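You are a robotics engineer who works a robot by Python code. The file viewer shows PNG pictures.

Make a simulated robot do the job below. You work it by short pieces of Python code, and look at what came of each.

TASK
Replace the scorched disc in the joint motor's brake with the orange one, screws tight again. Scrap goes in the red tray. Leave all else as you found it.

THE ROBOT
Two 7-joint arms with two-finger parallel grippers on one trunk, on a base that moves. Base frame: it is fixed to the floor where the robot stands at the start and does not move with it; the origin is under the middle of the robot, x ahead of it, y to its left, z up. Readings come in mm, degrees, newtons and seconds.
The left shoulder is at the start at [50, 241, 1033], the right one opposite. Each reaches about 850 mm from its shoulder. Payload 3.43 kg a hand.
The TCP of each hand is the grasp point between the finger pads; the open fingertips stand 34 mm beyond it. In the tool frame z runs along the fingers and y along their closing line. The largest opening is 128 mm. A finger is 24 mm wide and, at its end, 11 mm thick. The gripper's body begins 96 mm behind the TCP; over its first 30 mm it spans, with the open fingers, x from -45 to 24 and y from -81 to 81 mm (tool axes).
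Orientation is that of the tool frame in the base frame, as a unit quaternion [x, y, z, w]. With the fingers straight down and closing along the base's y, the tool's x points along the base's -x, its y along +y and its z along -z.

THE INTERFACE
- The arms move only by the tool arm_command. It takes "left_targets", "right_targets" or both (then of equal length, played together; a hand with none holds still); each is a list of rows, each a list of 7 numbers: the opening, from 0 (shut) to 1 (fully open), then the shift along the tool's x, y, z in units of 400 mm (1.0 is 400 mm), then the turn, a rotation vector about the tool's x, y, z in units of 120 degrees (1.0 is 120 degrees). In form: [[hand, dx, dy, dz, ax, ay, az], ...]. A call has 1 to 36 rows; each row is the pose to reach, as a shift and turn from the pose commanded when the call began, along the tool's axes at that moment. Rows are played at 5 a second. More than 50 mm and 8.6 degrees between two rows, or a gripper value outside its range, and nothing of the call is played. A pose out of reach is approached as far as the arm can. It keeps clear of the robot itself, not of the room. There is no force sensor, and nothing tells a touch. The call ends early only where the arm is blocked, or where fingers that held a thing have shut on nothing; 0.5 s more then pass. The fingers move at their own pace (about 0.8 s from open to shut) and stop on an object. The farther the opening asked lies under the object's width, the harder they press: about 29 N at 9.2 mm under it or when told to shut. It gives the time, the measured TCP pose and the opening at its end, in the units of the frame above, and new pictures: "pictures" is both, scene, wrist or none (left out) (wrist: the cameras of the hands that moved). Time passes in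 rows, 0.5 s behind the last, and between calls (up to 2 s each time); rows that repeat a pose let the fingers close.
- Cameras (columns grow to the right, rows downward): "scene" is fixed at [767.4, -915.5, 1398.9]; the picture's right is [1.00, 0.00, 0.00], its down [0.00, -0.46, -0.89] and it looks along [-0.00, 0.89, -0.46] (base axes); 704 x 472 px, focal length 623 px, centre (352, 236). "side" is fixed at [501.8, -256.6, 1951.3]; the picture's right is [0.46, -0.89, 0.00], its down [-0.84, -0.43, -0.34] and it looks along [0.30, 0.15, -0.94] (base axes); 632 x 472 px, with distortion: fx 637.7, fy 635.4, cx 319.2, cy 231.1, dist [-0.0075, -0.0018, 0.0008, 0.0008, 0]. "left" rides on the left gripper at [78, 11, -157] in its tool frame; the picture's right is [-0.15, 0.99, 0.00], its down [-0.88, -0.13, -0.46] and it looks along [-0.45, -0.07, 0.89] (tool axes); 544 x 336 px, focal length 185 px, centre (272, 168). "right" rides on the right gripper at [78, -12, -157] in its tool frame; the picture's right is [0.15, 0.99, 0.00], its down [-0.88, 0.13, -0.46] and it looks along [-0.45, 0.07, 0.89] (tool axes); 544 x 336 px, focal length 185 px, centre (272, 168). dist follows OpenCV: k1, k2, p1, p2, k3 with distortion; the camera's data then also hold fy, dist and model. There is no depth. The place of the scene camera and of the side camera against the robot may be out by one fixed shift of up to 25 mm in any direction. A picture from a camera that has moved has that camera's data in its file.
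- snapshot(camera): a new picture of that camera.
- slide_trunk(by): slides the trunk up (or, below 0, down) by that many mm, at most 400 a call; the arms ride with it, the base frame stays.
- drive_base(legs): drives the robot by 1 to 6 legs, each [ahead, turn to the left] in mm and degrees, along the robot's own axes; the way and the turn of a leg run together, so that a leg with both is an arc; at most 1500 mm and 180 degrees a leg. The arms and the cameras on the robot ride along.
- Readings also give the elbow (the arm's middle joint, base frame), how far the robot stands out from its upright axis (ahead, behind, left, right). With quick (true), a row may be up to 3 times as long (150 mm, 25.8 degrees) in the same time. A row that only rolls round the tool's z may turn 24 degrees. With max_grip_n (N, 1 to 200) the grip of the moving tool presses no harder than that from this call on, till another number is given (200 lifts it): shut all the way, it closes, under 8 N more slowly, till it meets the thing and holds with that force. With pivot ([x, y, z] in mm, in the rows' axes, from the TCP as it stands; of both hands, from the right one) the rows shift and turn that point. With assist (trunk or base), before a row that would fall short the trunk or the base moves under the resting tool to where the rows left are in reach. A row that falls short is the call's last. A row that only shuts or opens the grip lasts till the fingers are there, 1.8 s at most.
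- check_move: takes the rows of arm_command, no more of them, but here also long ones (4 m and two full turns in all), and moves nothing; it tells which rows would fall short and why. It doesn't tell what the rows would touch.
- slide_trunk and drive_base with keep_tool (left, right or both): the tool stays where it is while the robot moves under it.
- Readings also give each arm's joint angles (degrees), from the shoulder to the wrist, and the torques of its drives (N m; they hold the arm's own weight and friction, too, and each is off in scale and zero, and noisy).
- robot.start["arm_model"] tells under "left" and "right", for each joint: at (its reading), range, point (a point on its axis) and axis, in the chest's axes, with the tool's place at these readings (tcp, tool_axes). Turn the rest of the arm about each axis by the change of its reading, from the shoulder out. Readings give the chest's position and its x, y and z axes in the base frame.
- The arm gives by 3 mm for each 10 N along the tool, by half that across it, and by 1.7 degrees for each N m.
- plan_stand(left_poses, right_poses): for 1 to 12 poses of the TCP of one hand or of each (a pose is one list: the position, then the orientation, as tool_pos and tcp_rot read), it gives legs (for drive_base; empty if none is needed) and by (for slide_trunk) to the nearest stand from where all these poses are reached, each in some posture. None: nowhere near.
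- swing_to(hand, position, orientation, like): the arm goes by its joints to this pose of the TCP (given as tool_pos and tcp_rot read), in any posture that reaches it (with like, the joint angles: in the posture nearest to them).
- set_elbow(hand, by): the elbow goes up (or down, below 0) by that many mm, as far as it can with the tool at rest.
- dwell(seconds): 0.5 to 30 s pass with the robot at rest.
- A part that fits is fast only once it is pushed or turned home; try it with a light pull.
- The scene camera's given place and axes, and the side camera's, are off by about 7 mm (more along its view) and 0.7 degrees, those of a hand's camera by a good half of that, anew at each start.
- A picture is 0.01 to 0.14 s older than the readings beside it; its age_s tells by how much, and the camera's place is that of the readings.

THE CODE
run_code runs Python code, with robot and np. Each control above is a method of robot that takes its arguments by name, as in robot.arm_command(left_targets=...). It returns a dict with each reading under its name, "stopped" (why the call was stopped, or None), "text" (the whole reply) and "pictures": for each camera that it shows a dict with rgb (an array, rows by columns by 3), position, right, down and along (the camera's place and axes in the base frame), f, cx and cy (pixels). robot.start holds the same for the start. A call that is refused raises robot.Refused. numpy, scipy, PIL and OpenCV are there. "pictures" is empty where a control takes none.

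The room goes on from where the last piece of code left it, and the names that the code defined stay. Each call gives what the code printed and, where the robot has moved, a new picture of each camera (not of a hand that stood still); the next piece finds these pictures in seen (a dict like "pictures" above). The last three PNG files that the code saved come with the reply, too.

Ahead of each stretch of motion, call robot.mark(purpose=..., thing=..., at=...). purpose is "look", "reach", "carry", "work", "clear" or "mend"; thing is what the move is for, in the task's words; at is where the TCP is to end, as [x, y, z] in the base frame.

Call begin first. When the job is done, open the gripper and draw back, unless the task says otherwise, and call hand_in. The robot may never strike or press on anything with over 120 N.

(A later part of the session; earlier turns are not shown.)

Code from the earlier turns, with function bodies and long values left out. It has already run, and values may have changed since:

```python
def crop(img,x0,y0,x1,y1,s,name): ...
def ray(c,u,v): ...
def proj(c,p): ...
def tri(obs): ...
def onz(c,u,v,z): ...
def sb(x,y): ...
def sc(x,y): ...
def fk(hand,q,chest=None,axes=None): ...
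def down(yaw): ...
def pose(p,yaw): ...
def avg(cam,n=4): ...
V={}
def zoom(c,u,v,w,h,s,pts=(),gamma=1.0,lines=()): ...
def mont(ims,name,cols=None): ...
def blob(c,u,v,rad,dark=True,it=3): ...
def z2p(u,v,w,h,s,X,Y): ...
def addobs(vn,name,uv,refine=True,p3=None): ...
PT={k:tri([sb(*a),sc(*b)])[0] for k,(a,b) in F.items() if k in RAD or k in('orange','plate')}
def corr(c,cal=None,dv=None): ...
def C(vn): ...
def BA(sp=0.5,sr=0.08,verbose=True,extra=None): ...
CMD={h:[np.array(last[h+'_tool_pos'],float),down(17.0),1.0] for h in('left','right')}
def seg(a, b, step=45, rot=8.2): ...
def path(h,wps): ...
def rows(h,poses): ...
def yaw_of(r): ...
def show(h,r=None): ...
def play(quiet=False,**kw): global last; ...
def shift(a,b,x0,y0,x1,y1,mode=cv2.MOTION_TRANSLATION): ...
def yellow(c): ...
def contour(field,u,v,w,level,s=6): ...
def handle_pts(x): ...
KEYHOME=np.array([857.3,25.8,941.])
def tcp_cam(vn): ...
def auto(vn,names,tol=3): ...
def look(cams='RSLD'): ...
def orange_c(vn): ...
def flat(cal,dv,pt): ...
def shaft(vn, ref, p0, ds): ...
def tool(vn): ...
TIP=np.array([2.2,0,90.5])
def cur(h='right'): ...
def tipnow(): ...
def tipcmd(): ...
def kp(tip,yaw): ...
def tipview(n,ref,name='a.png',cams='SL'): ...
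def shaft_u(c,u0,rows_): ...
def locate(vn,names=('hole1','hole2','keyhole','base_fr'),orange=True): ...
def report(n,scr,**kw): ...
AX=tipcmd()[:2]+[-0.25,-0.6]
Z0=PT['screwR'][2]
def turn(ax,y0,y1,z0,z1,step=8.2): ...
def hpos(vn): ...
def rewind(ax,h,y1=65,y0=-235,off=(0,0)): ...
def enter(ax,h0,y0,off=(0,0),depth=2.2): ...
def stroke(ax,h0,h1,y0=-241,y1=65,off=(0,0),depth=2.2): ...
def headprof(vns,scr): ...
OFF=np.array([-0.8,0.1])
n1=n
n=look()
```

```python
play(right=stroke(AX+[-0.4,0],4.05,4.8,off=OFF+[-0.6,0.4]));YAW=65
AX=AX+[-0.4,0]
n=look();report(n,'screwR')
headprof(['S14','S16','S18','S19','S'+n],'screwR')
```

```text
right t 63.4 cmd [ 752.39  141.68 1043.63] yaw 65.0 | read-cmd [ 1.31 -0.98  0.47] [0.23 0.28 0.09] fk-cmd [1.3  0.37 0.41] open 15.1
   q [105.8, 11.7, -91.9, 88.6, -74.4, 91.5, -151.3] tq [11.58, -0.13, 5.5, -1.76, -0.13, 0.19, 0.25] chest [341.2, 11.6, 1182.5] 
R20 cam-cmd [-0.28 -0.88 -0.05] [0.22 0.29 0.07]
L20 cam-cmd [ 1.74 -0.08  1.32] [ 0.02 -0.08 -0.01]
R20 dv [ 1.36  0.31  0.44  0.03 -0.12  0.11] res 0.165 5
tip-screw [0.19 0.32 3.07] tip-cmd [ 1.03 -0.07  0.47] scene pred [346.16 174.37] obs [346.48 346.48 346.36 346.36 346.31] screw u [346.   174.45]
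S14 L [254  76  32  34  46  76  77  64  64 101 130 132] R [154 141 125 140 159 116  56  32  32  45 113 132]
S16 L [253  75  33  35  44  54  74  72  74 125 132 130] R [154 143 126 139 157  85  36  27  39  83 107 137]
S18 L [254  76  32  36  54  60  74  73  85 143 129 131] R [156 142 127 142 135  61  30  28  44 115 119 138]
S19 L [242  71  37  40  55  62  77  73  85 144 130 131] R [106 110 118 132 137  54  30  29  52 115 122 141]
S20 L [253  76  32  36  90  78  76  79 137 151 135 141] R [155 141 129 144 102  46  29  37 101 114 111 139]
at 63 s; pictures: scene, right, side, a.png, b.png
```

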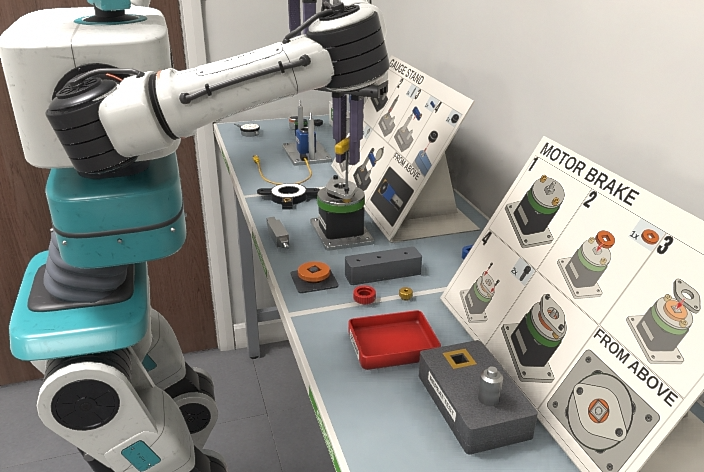

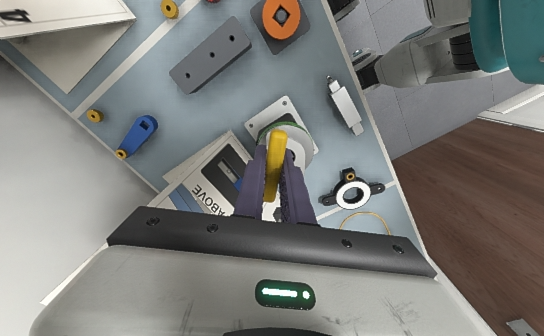

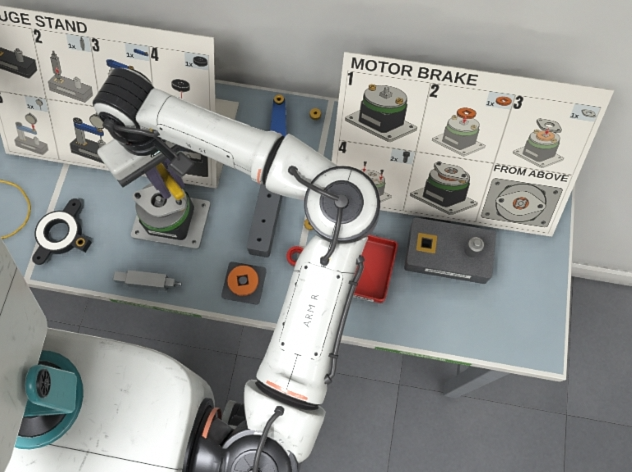

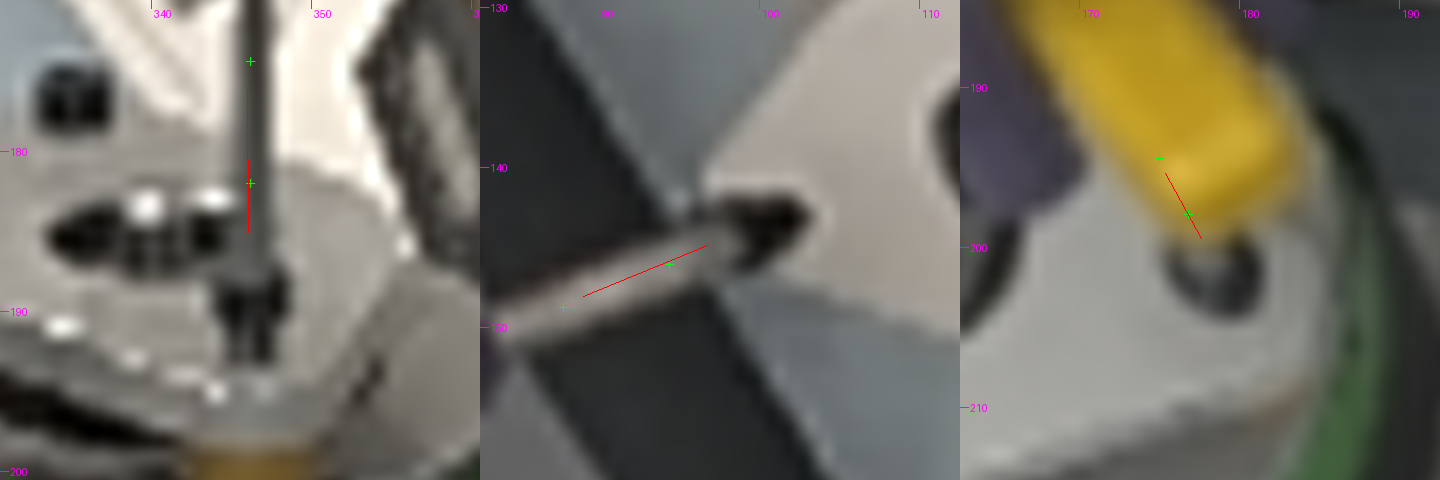

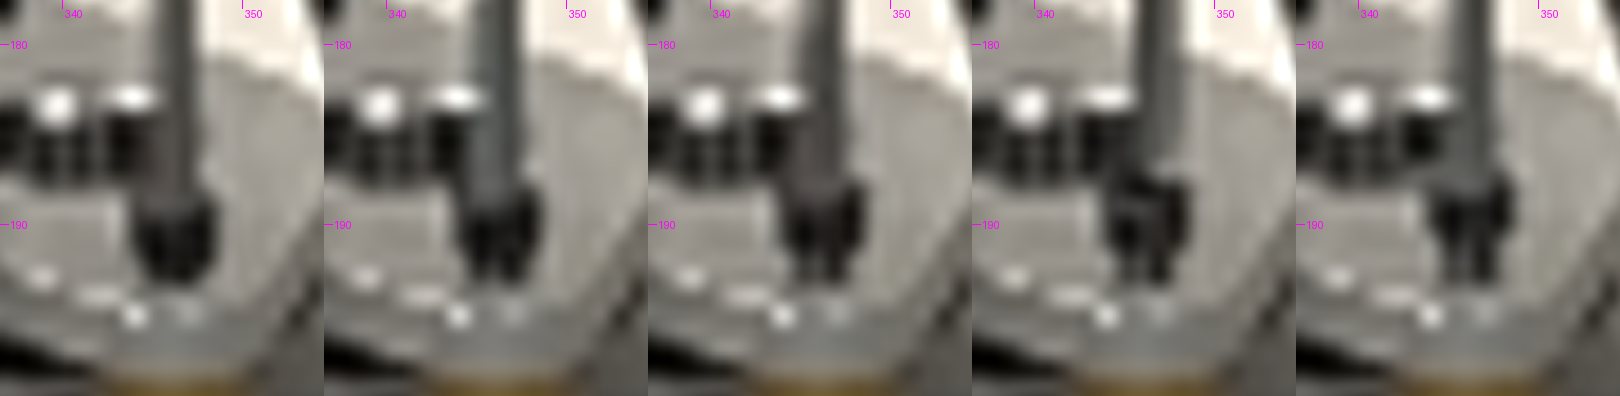

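```python
UT={'screwR':346.28};YT={'screwR':0.4}
def offs(n,scr,**kw):
    p,r=locate('R'+n,**kw);t=p+r.apply(TIP);c=C('S'+n);q=proj(c,p+r.apply(TIP-[0,0,30]))
    us=shaft_u(c,q[0]+.5,ROWS[scr]);u=np.median(us)
    d=np.array([(u-UT[scr])/0.55,t[1]-PT[scr][1]-YT[scr]]);print('  model',t-PT[scr],'u',us,'bias %.2f'%(u-q[0]),'off',d);return d
ROWS={'screwR':range(172,179,2)}
play(right=rewind(AX,4.85,y0=-239,off=OFF));YAW=-239
n=look();d=offs(n,'screwR');n1=n
assert np.abs(d).max()<2.5
play(right=stroke(AX,4.85,5.6,y0=-239,off=OFF-0.8*d));YAW=65
n=look();report(n,'screwR')
headprof(['S18','S20','S'+n1,'S'+n],'screwR')
```

```text
right t 67.0 cmd [ 749.52  141.67 1050.68] yaw 121.0 | read-cmd [ 2.48 -0.97  1.12] [ 0.2  -0.11  0.18] fk-cmd [1.85 0.54 0.75] open 15.1
   q [137.9, -0.8, -131.2, 88.9, -33.7, 63.9, 132.5] tq [10.29, 2.51, 3.56, -4.83, 0.08, -0.04, 0.16] chest [341.4, 11.7, 1181.9] 
R21 cam-cmd [ 0.96 -0.93  1.32] [ 0.19 -0.24  0.2 ]
L21 cam-cmd [1.87 0.16 1.19] [ 0.03 -0.06 -0.02]
R21 dv [ 0.43 -0.1  -0.11 -0.   -0.04  0.05] res 0.27 5
  model [ 0.26 -0.3  10.81] u [346.58 346.45 346.48 346.48] bias 0.43 off [ 0.36 -0.7 ]
right t 71.4 cmd [ 752.39  141.68 1044.43] yaw 65.0 | read-cmd [ 0.41 -0.38  0.57] [ 0.16 -0.04 -0.07] fk-cmd [ 0.99  0.52 -0.02] open 15.1
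   q [106.1, 11.7, -92.0, 88.9, -74.4, 91.4, -150.8] tq [12.98, 0.76, 6.24, -1.44, -0.19, -0.12, 0.26] chest [341.6, 11.8, 1182.0] 
R22 cam-cmd [ 0.5  -1.14  0.38] [ 0.08 -0.   -0.15]
L22 cam-cmd [2.1  0.11 1.2 ] [ 0.02 -0.07 -0.02]
R22 dv [ 0.26  0.47 -0.37  0.08 -0.02  0.07] res 0.18 5
tip-screw [-0.08  0.22  3.52] tip-cmd [ 0.75 -0.16  0.12] scene pred [345.95 174.16] obs [346.48 346.55 346.45 346.48 346.48] screw u [346.   174.45]
S18 L [254  76  32  36  54  60  74  73  85 143 129 131] R [156 142 127 142 135  61  30  28  44 115 119 138]
S20 L [253  76  32  36  90  78  76  79 137 151 135 141] R [155 141 129 144 102  46  29  37 101 114 111 139]
S21 L [241  71  38  38  33  76  77  79 138 150 134 140] R [136 136 127 142  94  38  30  37 100 112 110 140]
S22 L [241  71  37  37  26  60  62  72 134 144 128 137] R [139 138 128 127  79  41  22  30  89  96 107 135]
at 71 s; pictures: scene, side, a.png, b.png
```

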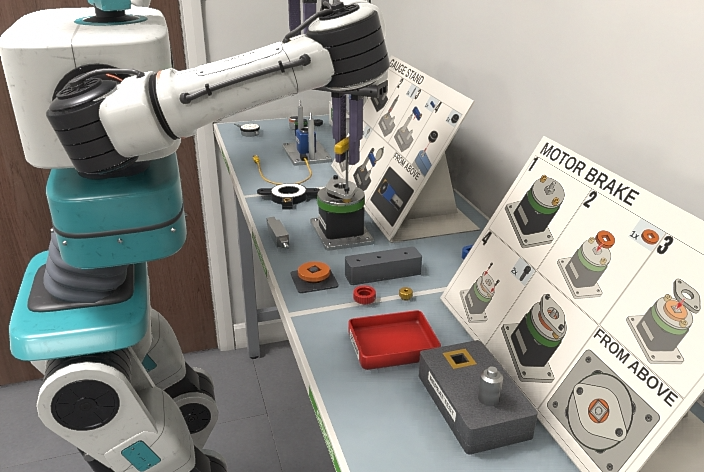

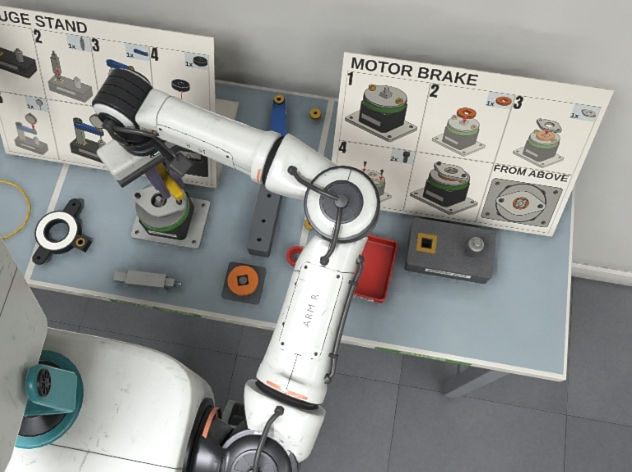

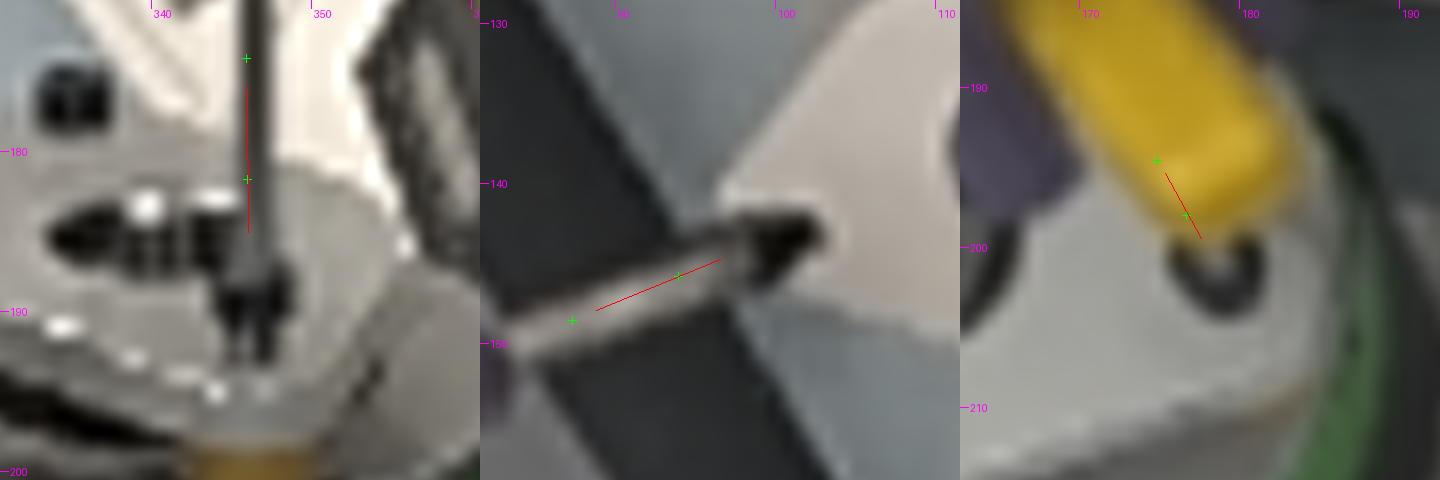

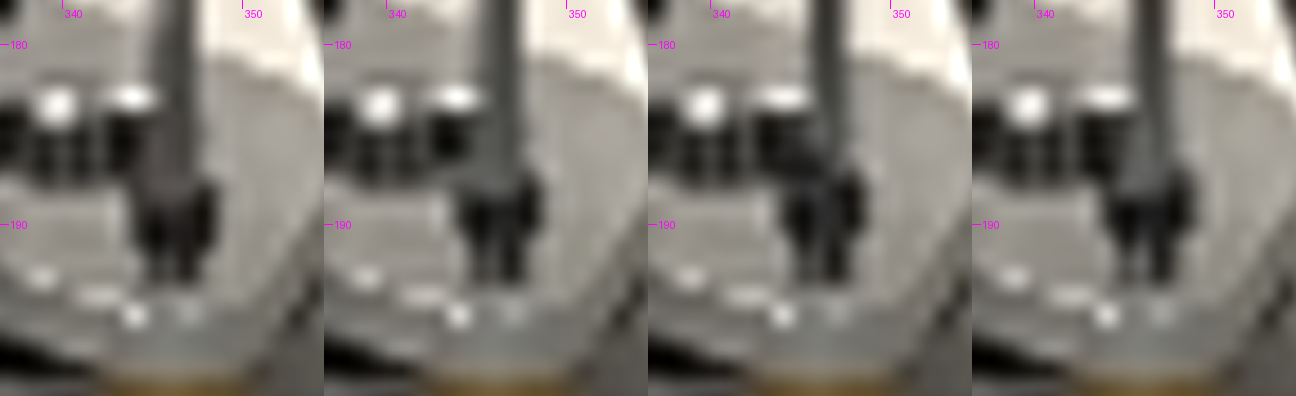

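```python
robot.mark(purpose='clear',thing='right screw',at=list(kp([*AX,Z0+22],YAW)[0]))
a=AX+[-0.4,0]
play(right=[kp([*a,Z0+6],YAW-2),kp([*a,Z0+12],YAW-2),kp([*a,Z0+22],YAW-2)]);YAW-=2
n=look();report(n,'screwR')
headprof(['S21','S22','S'+n],'screwR')
```

```text
right t 72.4 cmd [ 752.06  141.64 1063.03] yaw 63.0 | read-cmd [ 0.74 -1.94 -0.73] [-0.1  -0.06 -0.23] fk-cmd [ 0.97 -1.01  0.08] open 15.1
   q [107.8, 11.5, -90.9, 87.7, -72.7, 93.4, -149.1] tq [12.37, -0.3, 6.6, -1.91, 0.12, -0.01, 0.18] chest [341.5, 11.7, 1182.0] 
R23 cam-cmd [-0.35 -1.02  0.52] [-0.03  0.02 -0.34]
L23 cam-cmd [1.97 0.13 1.08] [ 0.02 -0.06 -0.01]
R23 dv [ 0.92 -0.26 -0.03 -0.03 -0.1   0.07] res 0.18 5
tip-screw [-0.4  -1.03 22.49] tip-cmd [ 0.84 -1.42  0.49] scene pred [345.72 164.62] obs [346.05 346.42 346.5  346.05 346.02] screw u [346.   174.45]
S21 L [241  71  38  38  33  76  77  79 138 150 134 140] R [136 136 127 142  94  38  30  37 100 112 110 140]
S22 L [241  71  37  37  26  60  62  72 134 144 128 137] R [139 138 128 127  79  41  22  30  89  96 107 135]
S23 L [238  78  61  61  47  55  63  73 134 145 127 138] R [161 154 127 148  76  38  28  32  88 104 107 134]
at 72 s; pictures: scene, right, side, a.png, b.png
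```

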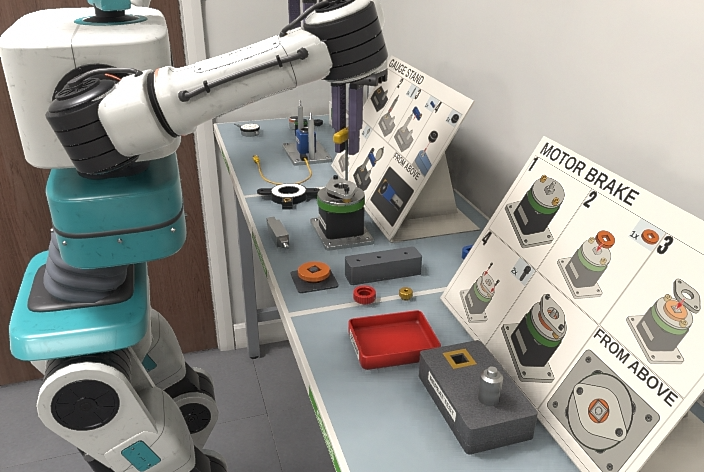

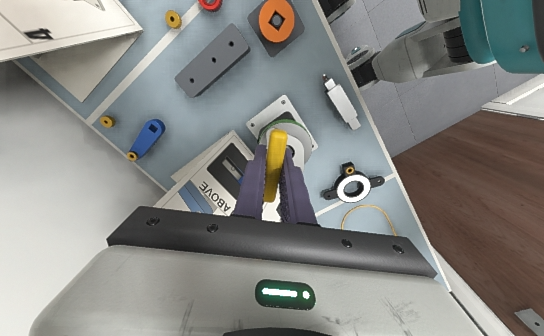

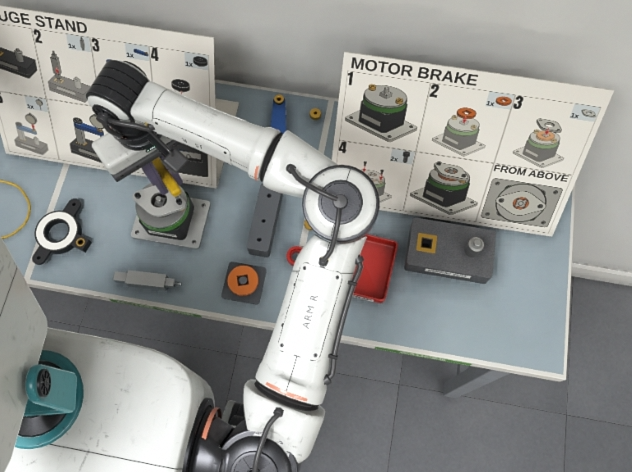

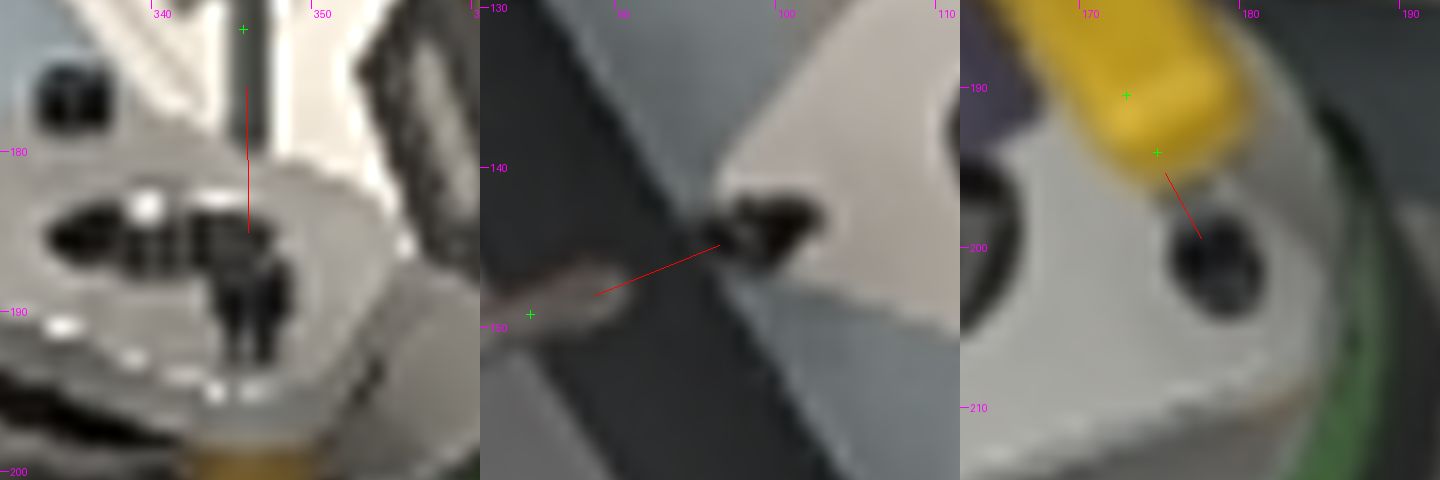

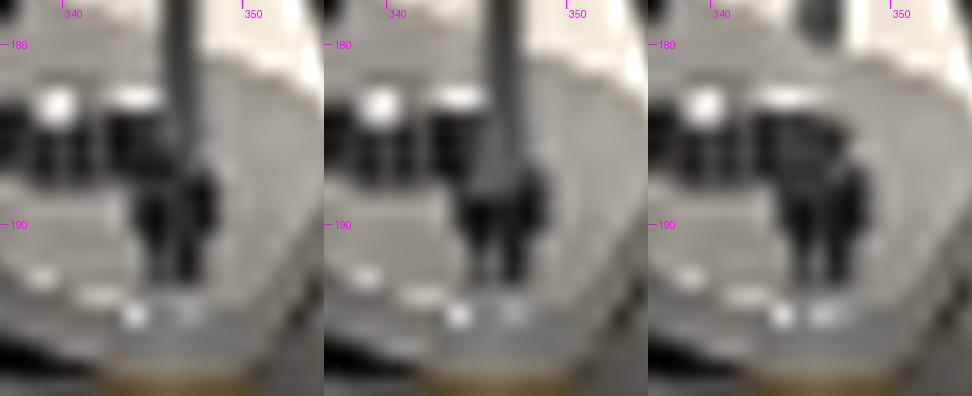

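```python
AXR=AX.copy();AXL=PT['screwL'][:2]+(AXR-PT['screwR'][:2])
t0=tipcmd();t1=np.array([*(AXL+OFF),Z0+14])
robot.mark(purpose='reach',thing='left screw',at=list(kp([*AXL,Z0],-239)[0]))
def glide(t0,y0,t1,y1,n): return [kp(t0+(t1-t0)*i/n,y0+(y1-y0)*i/n) for i in range(1,n+1)]
end=[kp([*t1[:2],Z0+8],-239),kp([*t1[:2],Z0+4.8],-239)]
try:
    play(right=glide(t0,YAW,t1,-239,13)+end)
except robot.Refused as e:
    print(e)
    play(right=glide(t0,YAW,t0,-215,12)+glide(t0,-215,t1,-239,3)+end)
YAW=-239
n=look();report(n,'screwL',names=('hole1','hole2','base_fr'))
c=C('S'+n);print(shaft_u(c,335.3,range(148,174,2)))
```

```text
row 1 steps farther than a row can; nothing moved
right t 76.0 cmd [ 727.88  212.73 1045.83] yaw 121.0 | read-cmd [ 2.72 -0.23  0.17] [0.37 0.19 0.33] fk-cmd [1.26 0.24 0.39] open 15.1
   q [130.8, -10.3, -124.7, 75.5, -36.2, 69.4, 137.9] tq [11.56, 4.89, 3.65, -4.54, 0.0, -0.11, 0.23] chest [340.6, 11.2, 1183.2] 
R24 cam-cmd [ 1.09 -0.28  0.56] [0.17 0.12 0.23]
L24 cam-cmd [1.98 0.23 1.09] [ 0.02 -0.06 -0.01]
R24 dv [ 0.41  0.25 -0.11  0.04 -0.05  0.01] res 0.015 2
tip-screw [-0.09  0.88  5.26] tip-cmd [1.54 0.39 0.44] scene pred [334.98 159.51] obs [335.48 335.46 335.53 335.41 335.53] screw u [335.02 160.76]
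[338.77 336.45 335.98 335.48 335.5  335.48 335.48 335.43 335.55 335.48
 335.5  335.52 335.73]
at 76 s; pictures: scene, right, side, a.png
```

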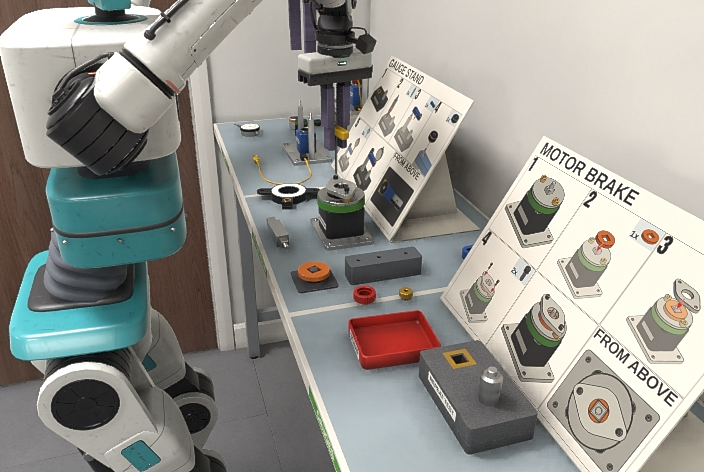

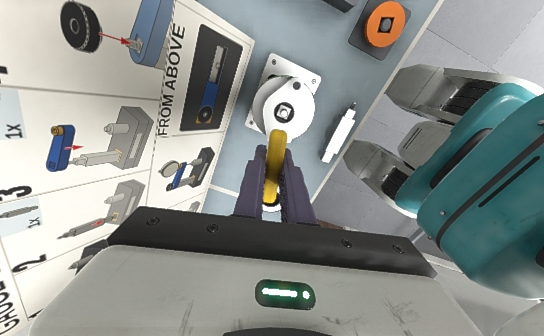

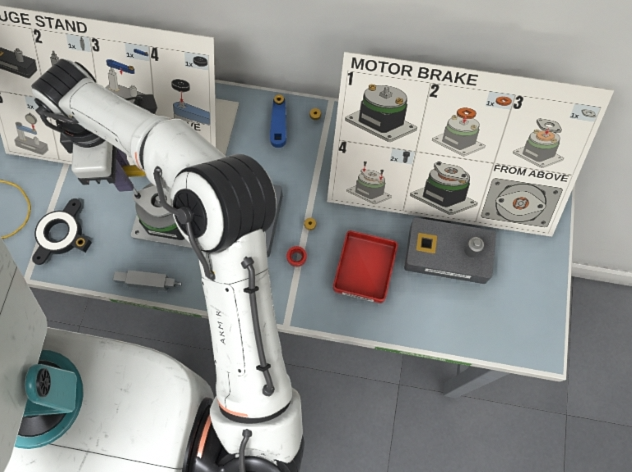

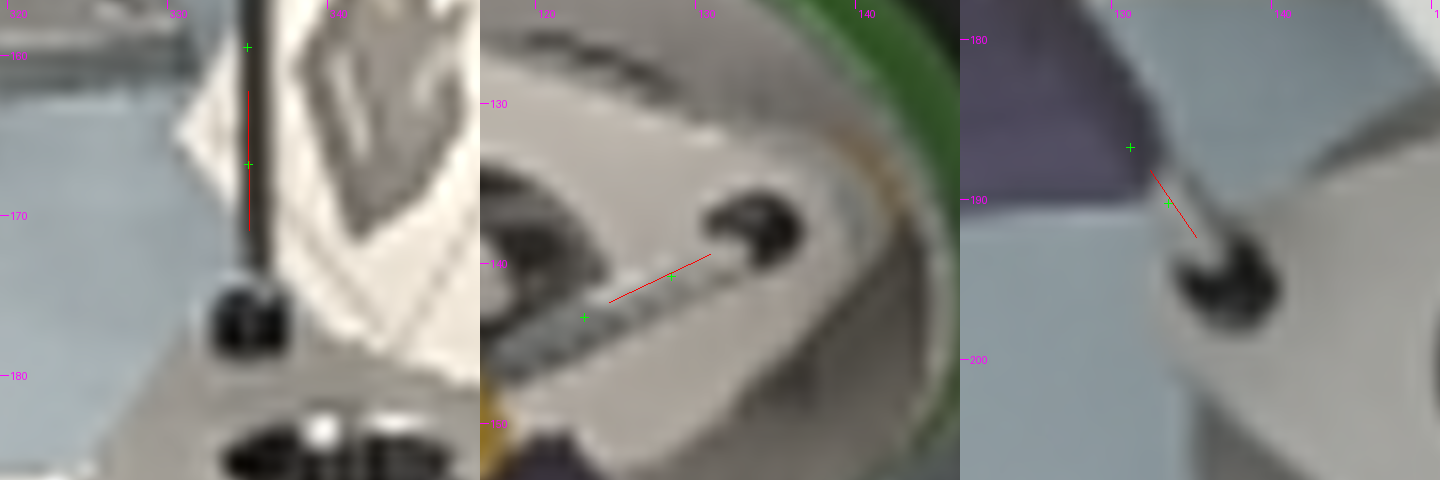

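```python
UT['screwL']=335.22;YT['screwL']=0.35;ROWS['screwL']=range(156,168,2)
AXL=AXL+[-0.3,-0.3]
robot.mark(purpose='work',thing='left screw',at=list(kp([*AXL,Z0],65)[0]))
ps=enter(AXL,0,-239,OFF+[-0.2,-0.2],depth=1.8)+turn(AXL,-239,-173,Z0-2,Z0-2.2)+turn(AXL,-173,65,Z0-2.1,Z0-1.4,step=20)
play(right=ps);YAW=65
KW=dict(names=('base_fr','base_nr','ringb'),orange=False)
n=look();report(n,'screwL',**KW)
headprof(['S24','S'+n],'screwL');print(hpos('R'+n))
```

```text
right t 81.3 cmd [ 730.44  212.44 1039.63] yaw 65.0 | read-cmd [0.16 0.16 0.87] [-0.32  0.07  0.25] fk-cmd [-0.41 -0.06  0.8 ] open 15.1
   q [104.3, -2.1, -90.7, 75.5, -75.8, 92.5, -150.4] tq [12.87, 1.48, 5.52, -1.87, -0.23, 0.35, 0.18] chest [340.4, 11.1, 1182.9] 
R25 cam-cmd [ 0.37 -0.65  1.02] [-0.15  0.14  0.07]
L25 cam-cmd [1.74 0.19 1.32] [ 0.01 -0.08 -0.02]
R25 dv [ 0.61  0.78 -0.53  0.07 -0.08  0.08] res 0.09 3
tip-screw [-0.12  0.31 -0.75] tip-cmd [1.01 0.23 0.62] scene pred [335.   162.52] obs [335.   334.48 335.08 335.43 335.38] screw u [335.02 160.76]
S24 L [162 156 161 161 158 169 140  87  72  76 125 157] R [174 181 197 195 200 160  94  43  30  40 111 142]
S25 L [165 166 165 162 168 174 118  82  68  86 154 151] R [217 239 250 248 233 156  63  40  29  48 146 138]
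[277.91 128.17 268.57 202.67]
at 81 s; pictures: scene, right, side, a.png, b.png
```

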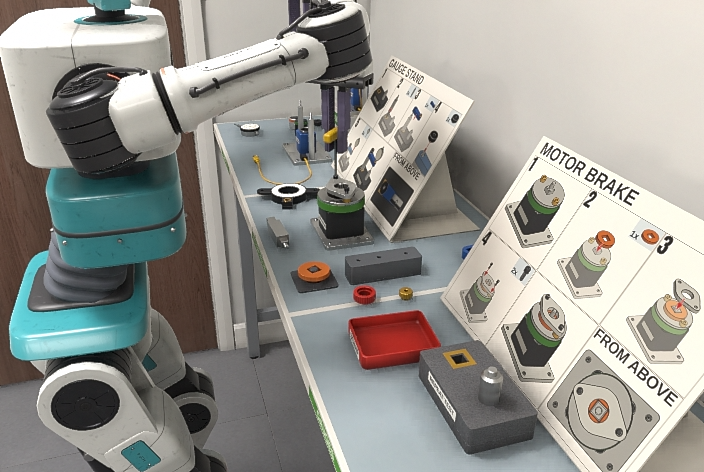

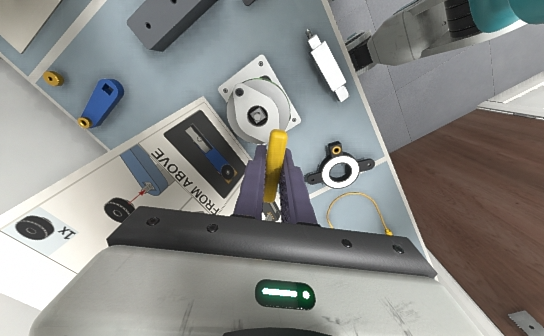

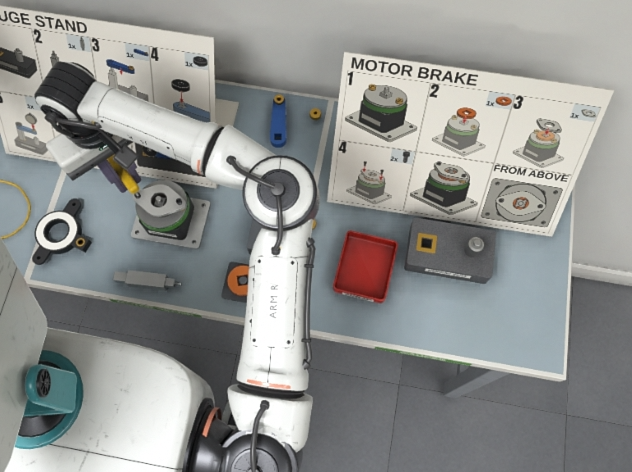

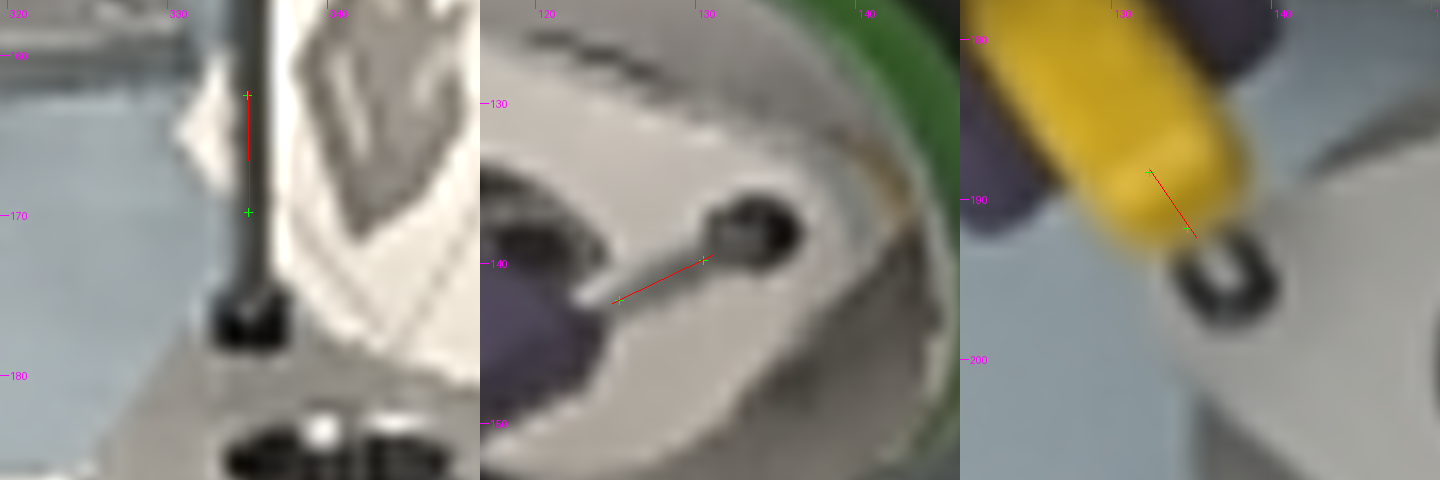

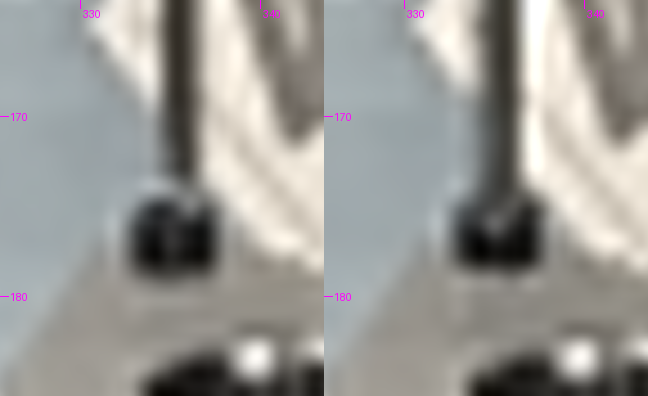

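```python
UT['screwL']=335.3
h=0.75;hist=[]
def cycle(scr,ax,h,h1,kw0,kw1):
    global YAW,OFF
    play(right=rewind(ax,h,y0=-239,off=OFF),quiet=True);YAW=-239
    n=look('RS');d=offs(n,scr,**kw0);assert np.abs(d).max()<2.5
    play(right=stroke(ax,h,h1,y0=-239,off=OFF-0.8*d),quiet=True);YAW=65;OFF=OFF-0.4*d
    n=look('RS');p,r=locate('R'+n,**kw1);t=p+r.apply(TIP)-PT[scr];print('END tip',t,'rel depth %.2f'%(t[2]-h1));hist.append('S'+n)
    return t[2]-h1
KW0=dict(names=('base_fr',))
for i in range(3):
    e=cycle('screwL',AXL,h,h+0.82,KW0,KW);h+=0.82
    if e>-0.3:break
headprof(['S24','S25']+hist,'screwL');print(h)
```

```text
R26 cam-cmd [ 0.9  -1.46  0.42] [-0.04  0.04  0.13]
R26 dv [-0.09  0.22  0.1   0.02  0.02  0.06] res 0.075 2
  model [-1.31 -1.06  6.13] u [334.22 334.2  334.82 334.8  334.5  334.57] bias 0.21 off [-1.39 -1.41]
R27 cam-cmd [ 0.23 -0.15  0.82] [ 0.34 -0.18  0.  ]
R27 dv [ 0.45 -0.26 -0.13 -0.03 -0.05  0.01] res 0.105 3
END tip [0.01 0.07 0.04] rel depth -1.53
R28 cam-cmd [ 0.54 -1.64 -0.36] [ 0.23 -0.    0.06]
R28 dv [ 0.68  0.54  0.43  0.04 -0.07  0.03] res 0.12 2
  model [0.11 0.18 6.45] u [335.44 335.44 335.44 335.41 335.49 335.46] bias 0.40 off [ 0.25 -0.17]
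R29 cam-cmd [-0.48  1.3   0.61] [ 0.1   0.02 -0.03]
R29 dv [ 1.   -0.72 -0.25 -0.1  -0.12  0.05] res 0.165 3
END tip [-0.21  0.43  0.48] rel depth -1.91
R30 cam-cmd [ 0.07 -1.73  1.54] [0.21 0.04 0.03]
R30 dv [ 0.4   0.54 -0.57  0.1  -0.06  0.09] res 0.09 2
  model [-0.91  0.3   8.23] u [334.96 335.01 334.46 335.04 335.04 335.01] bias 0.50 off [-0.52 -0.05]
R31 cam-cmd [-0.    0.57  1.05] [0.16 0.34 0.01]
R31 dv [ 1.08 -0.25 -0.53 -0.05 -0.13  0.03] res 0.105 3
END tip [-0.07  0.46  1.54] rel depth -1.67
S24 L [162 156 161 161 158 169 140  87  72  76 125 157] R [174 181 197 195 200 160  94  43  30  40 111 142]
S25 L [165 166 165 162 168 174 118  82  68  86 154 151] R [217 239 250 248 233 156  63  40  29  48 146 138]
S27 L [166 167 166 163 168 157  87  80  75 122 157 149] R [216 238 249 249 233 144  54  34  36  99 143 137]
S29 L [168 168 168 165 170 102  77  80  79 134 157 149] R [216 238 248 247 231 127  52  36  37  85 143 138]
S31 L [168 164 165 164 171  93  74  78  98 144 156 148] R [196 213 225 227 208  77  37  39  41 102 140 137]
3.2099999999999995
at 106 s; pictures: scene, side, b.png
```

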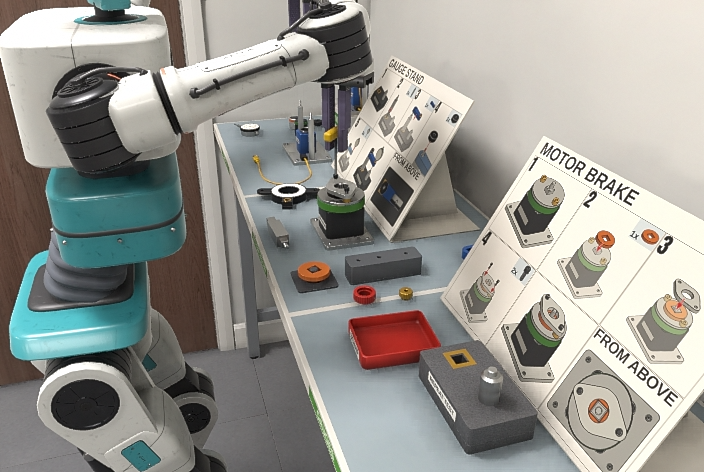

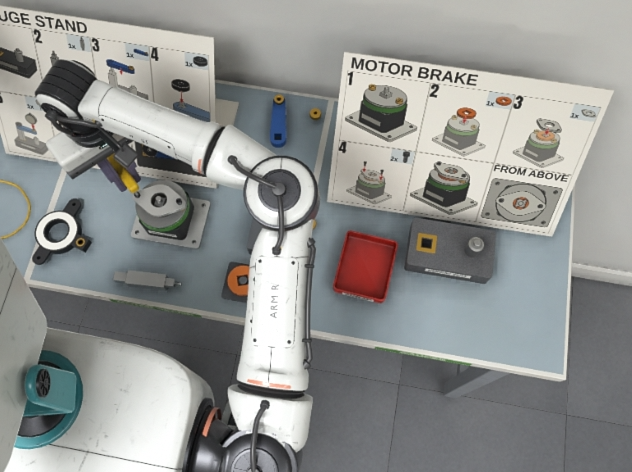

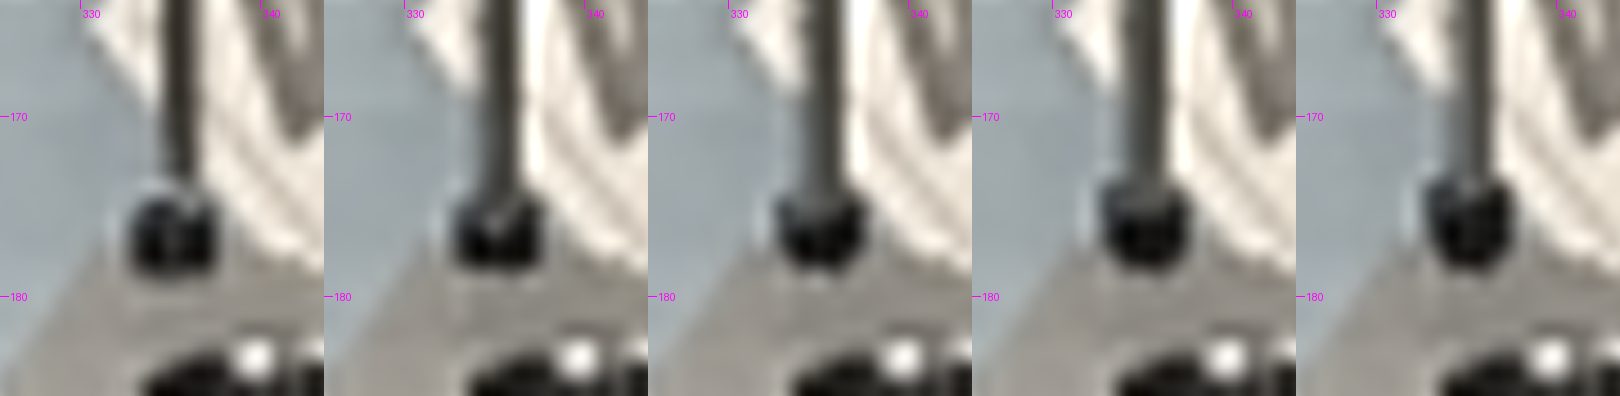

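```python
h=3.2
for h1 in(4.0,4.8,5.3):
    e=cycle('screwL',AXL,h,h1,KW0,KW);h=h1
    if e>-0.3:break
headprof(['S24']+hist[-4:],'screwL');print(h)
```

```text
R32 cam-cmd [-0.35 -1.62  0.13] [ 0.15 -0.11  0.14]
R32 dv [ 1.5   0.42  0.61  0.02 -0.13  0.07] res 0.15 2
  model [ 0.55 -0.08  8.68] u [335.95 335.95 335.88 335.88 335.93 335.98] bias 0.74 off [ 1.17 -0.43]
R33 cam-cmd [ 0.2  -0.66  1.  ] [-0.04  0.05 -0.22]
R33 dv [ 0.69  0.61 -0.32  0.06 -0.09  0.09] res 0.09 3
END tip [-0.02  0.26  2.62] rel depth -1.38
R34 cam-cmd [ 0.55 -1.15 -1.07] [-0.13 -0.    0.02]
R34 dv [ 0.75  0.45  0.47  0.03 -0.07  0.13] res 0.135 2
  model [-0.27  0.14  8.2 ] u [335.13 335.33 335.43 335.38 335.46 335.48] bias 0.57 off [ 0.19 -0.21]
R35 cam-cmd [2.08 1.   0.67] [ 0.22  0.23 -0.04]
R35 dv [-0.11 -0.78  0.04 -0.09  0.01  0.09] res 0.075 3
END tip [0.32 0.27 3.21] rel depth -1.59
R36 cam-cmd [ 0.25 -0.02  0.83] [0.02 0.05 0.24]
R36 dv [ 0.6  -0.25  0.18 -0.04 -0.06  0.08] res 0.075 2
  model [-0.84  0.62 10.54] u [334.92 334.92 334.54 334.94 334.92 334.92] bias 0.38 off [-0.7   0.27]
R37 cam-cmd [-0.76 -1.18 -0.06] [ 0.2  -0.02 -0.11]
R37 dv [ 1.55  0.33  0.1   0.05 -0.15  0.04] res 0.18 3
END tip [ 0.3  -0.21  3.28] rel depth -2.02
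S24 L [162 156 161 161 158 169 140  87  72  76 125 157] R [174 181 197 195 200 160  94  43  30  40 111 142]
S31 L [168 164 165 164 171  93  74  78  98 144 156 148] R [196 213 225 227 208  77  37  39  41 102 140 137]
S33 L [164 166 166 165 132  74  71  88 125 143 152 145] R [214 233 246 246 164  68  40  48 105  97 141 136]
S35 L [167 164 168 169 117  88  93 109 145 142 153 146] R [195 210 225 231  89  58  42  52 128  96 140 136]
S37 L [164 161 165 170 121 101 116 136 144 140 154 146] R [196 212 226 202  71  52  40  50 109  95 140 137]
5.3
at 130 s; pictures: scene, side, b.png
```

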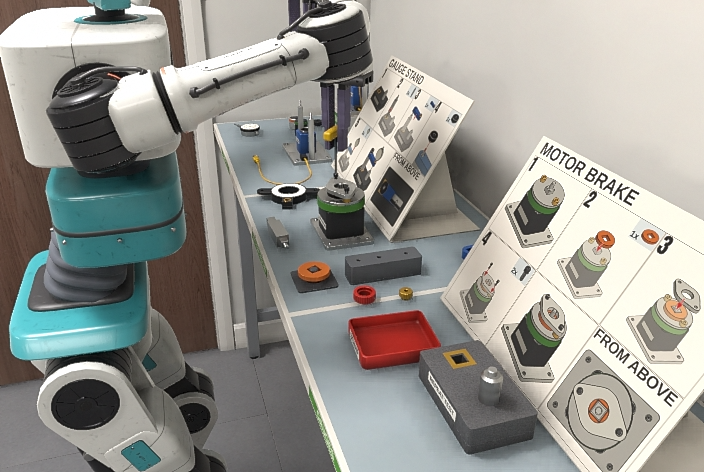

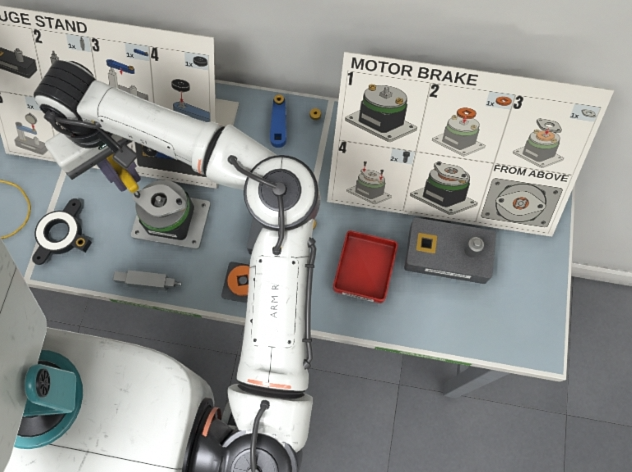

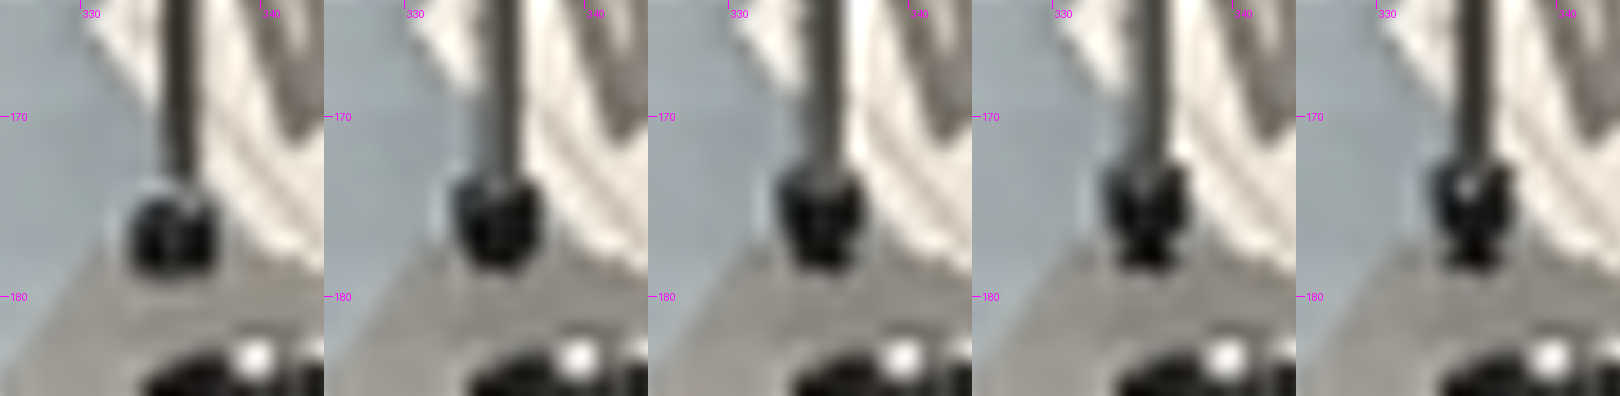

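```python
TH=np.radians(16.8);EU=np.array([np.cos(TH),np.sin(TH),0]);EV=np.array([-np.sin(TH),np.cos(TH),0]);EZ=np.array([0,0,1.])
MC=PT['plate'].copy()
a=AXL+[-0.5,0]
up=[kp([*a,Z0+6],63),kp([*a,Z0+13],63),kp([*a,Z0+30],60)]
t0=np.array([*a,Z0+30]);kh=PT['keyhole']+[-1.0,0.4,0]
t1=np.array([*(kh[:2]*0.8+a*0.2),Z0+15]);t2=kh+[0,0,25]
pr=up+glide(t0,60,t1,-35,12)+glide(t1,-35,t2,-72.9,5)+[kp(kh+[0,0,9],-72.9),kp(kh+[0,0,3.5],-72.9)]
pl=path('left',[(MC+110*EV+95*EZ,-73.2,0.7)])
pl=[tuple(CMD['left'])]*(len(pr)-len(pl)-2)+pl+[pl[-1]]*2
print(robot.check_move(right_targets=rows('right',pr),left_targets=rows('left',pl))['text'])
robot.mark(purpose='carry',thing='hex key',at=list(KEYHOME))
play(right=pr,left=pl);YAW=-72.9
n=look()
p,r=locate('R'+n,names=('hole1','hole2','brass2','base_fr'));print('tip-hole',p+r.apply(TIP)-PT['keyhole'],'vs grasp',p-tool('R2')[0])
c=C('S'+n);mont([zoom(c,*proj(c,PT['keyhole']+[0,0,10]),40,40,12,pts=[proj(c,p+r.apply(TIP-[0,0,d])) for d in(15,30)]),zoom(V['S2'],*proj(c,PT['keyhole']+[0,0,10]),40,40,12)],'a.png')
c=C('L'+n);zoom(c,272,180,130,110,9,pts=[proj(c,q) for q in PT.values()]).save('b.png')
```

```text
every row is in reach
left t 134.9 cmd [ 709.6   280.18 1042.29] yaw -73.2 | read-cmd [ 0.3   0.02 -0.89] [ 0.09 -0.07  0.19] fk-cmd [1.59 0.39 1.12] open 90.2
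   q [-53.3, 146.6, 61.2, 104.8, 118.0, -77.1, -29.6] tq [16.97, 0.32, 5.74, -2.55, 0.12, 0.04, -0.08] chest [342.0, 11.3, 1184.2] 
right t 134.9 cmd [855.87  24.97 976.61] yaw -72.9 | read-cmd [ 1.13 -0.17 -0.51] [ 0.07  0.09 -0.11] fk-cmd [ 2.02  0.29 -0.55] open 15.1
   q [106.2, 29.3, -107.9, 89.7, -75.5, 80.6, -33.1] tq [13.09, -1.1, 6.75, -1.5, 0.06, -0.13, 0.2] chest [342.0, 11.3, 1184.2] 
R38 cam-cmd [ 1.07 -0.2   0.07] [ 0.16  0.21 -0.06]
L38 cam-cmd [ 2.6  -0.99  1.22] [-0.15 -0.05  0.19]
R38 dv [ 0.54 -0.63 -0.81 -0.   -0.1   0.07] res 0.255 5
tip-hole [ 0.79 -0.16  2.84] vs grasp [ 0.51 -0.5  35.19]
at 135 s; pictures: scene, right, left, side, a.png, b.png
```

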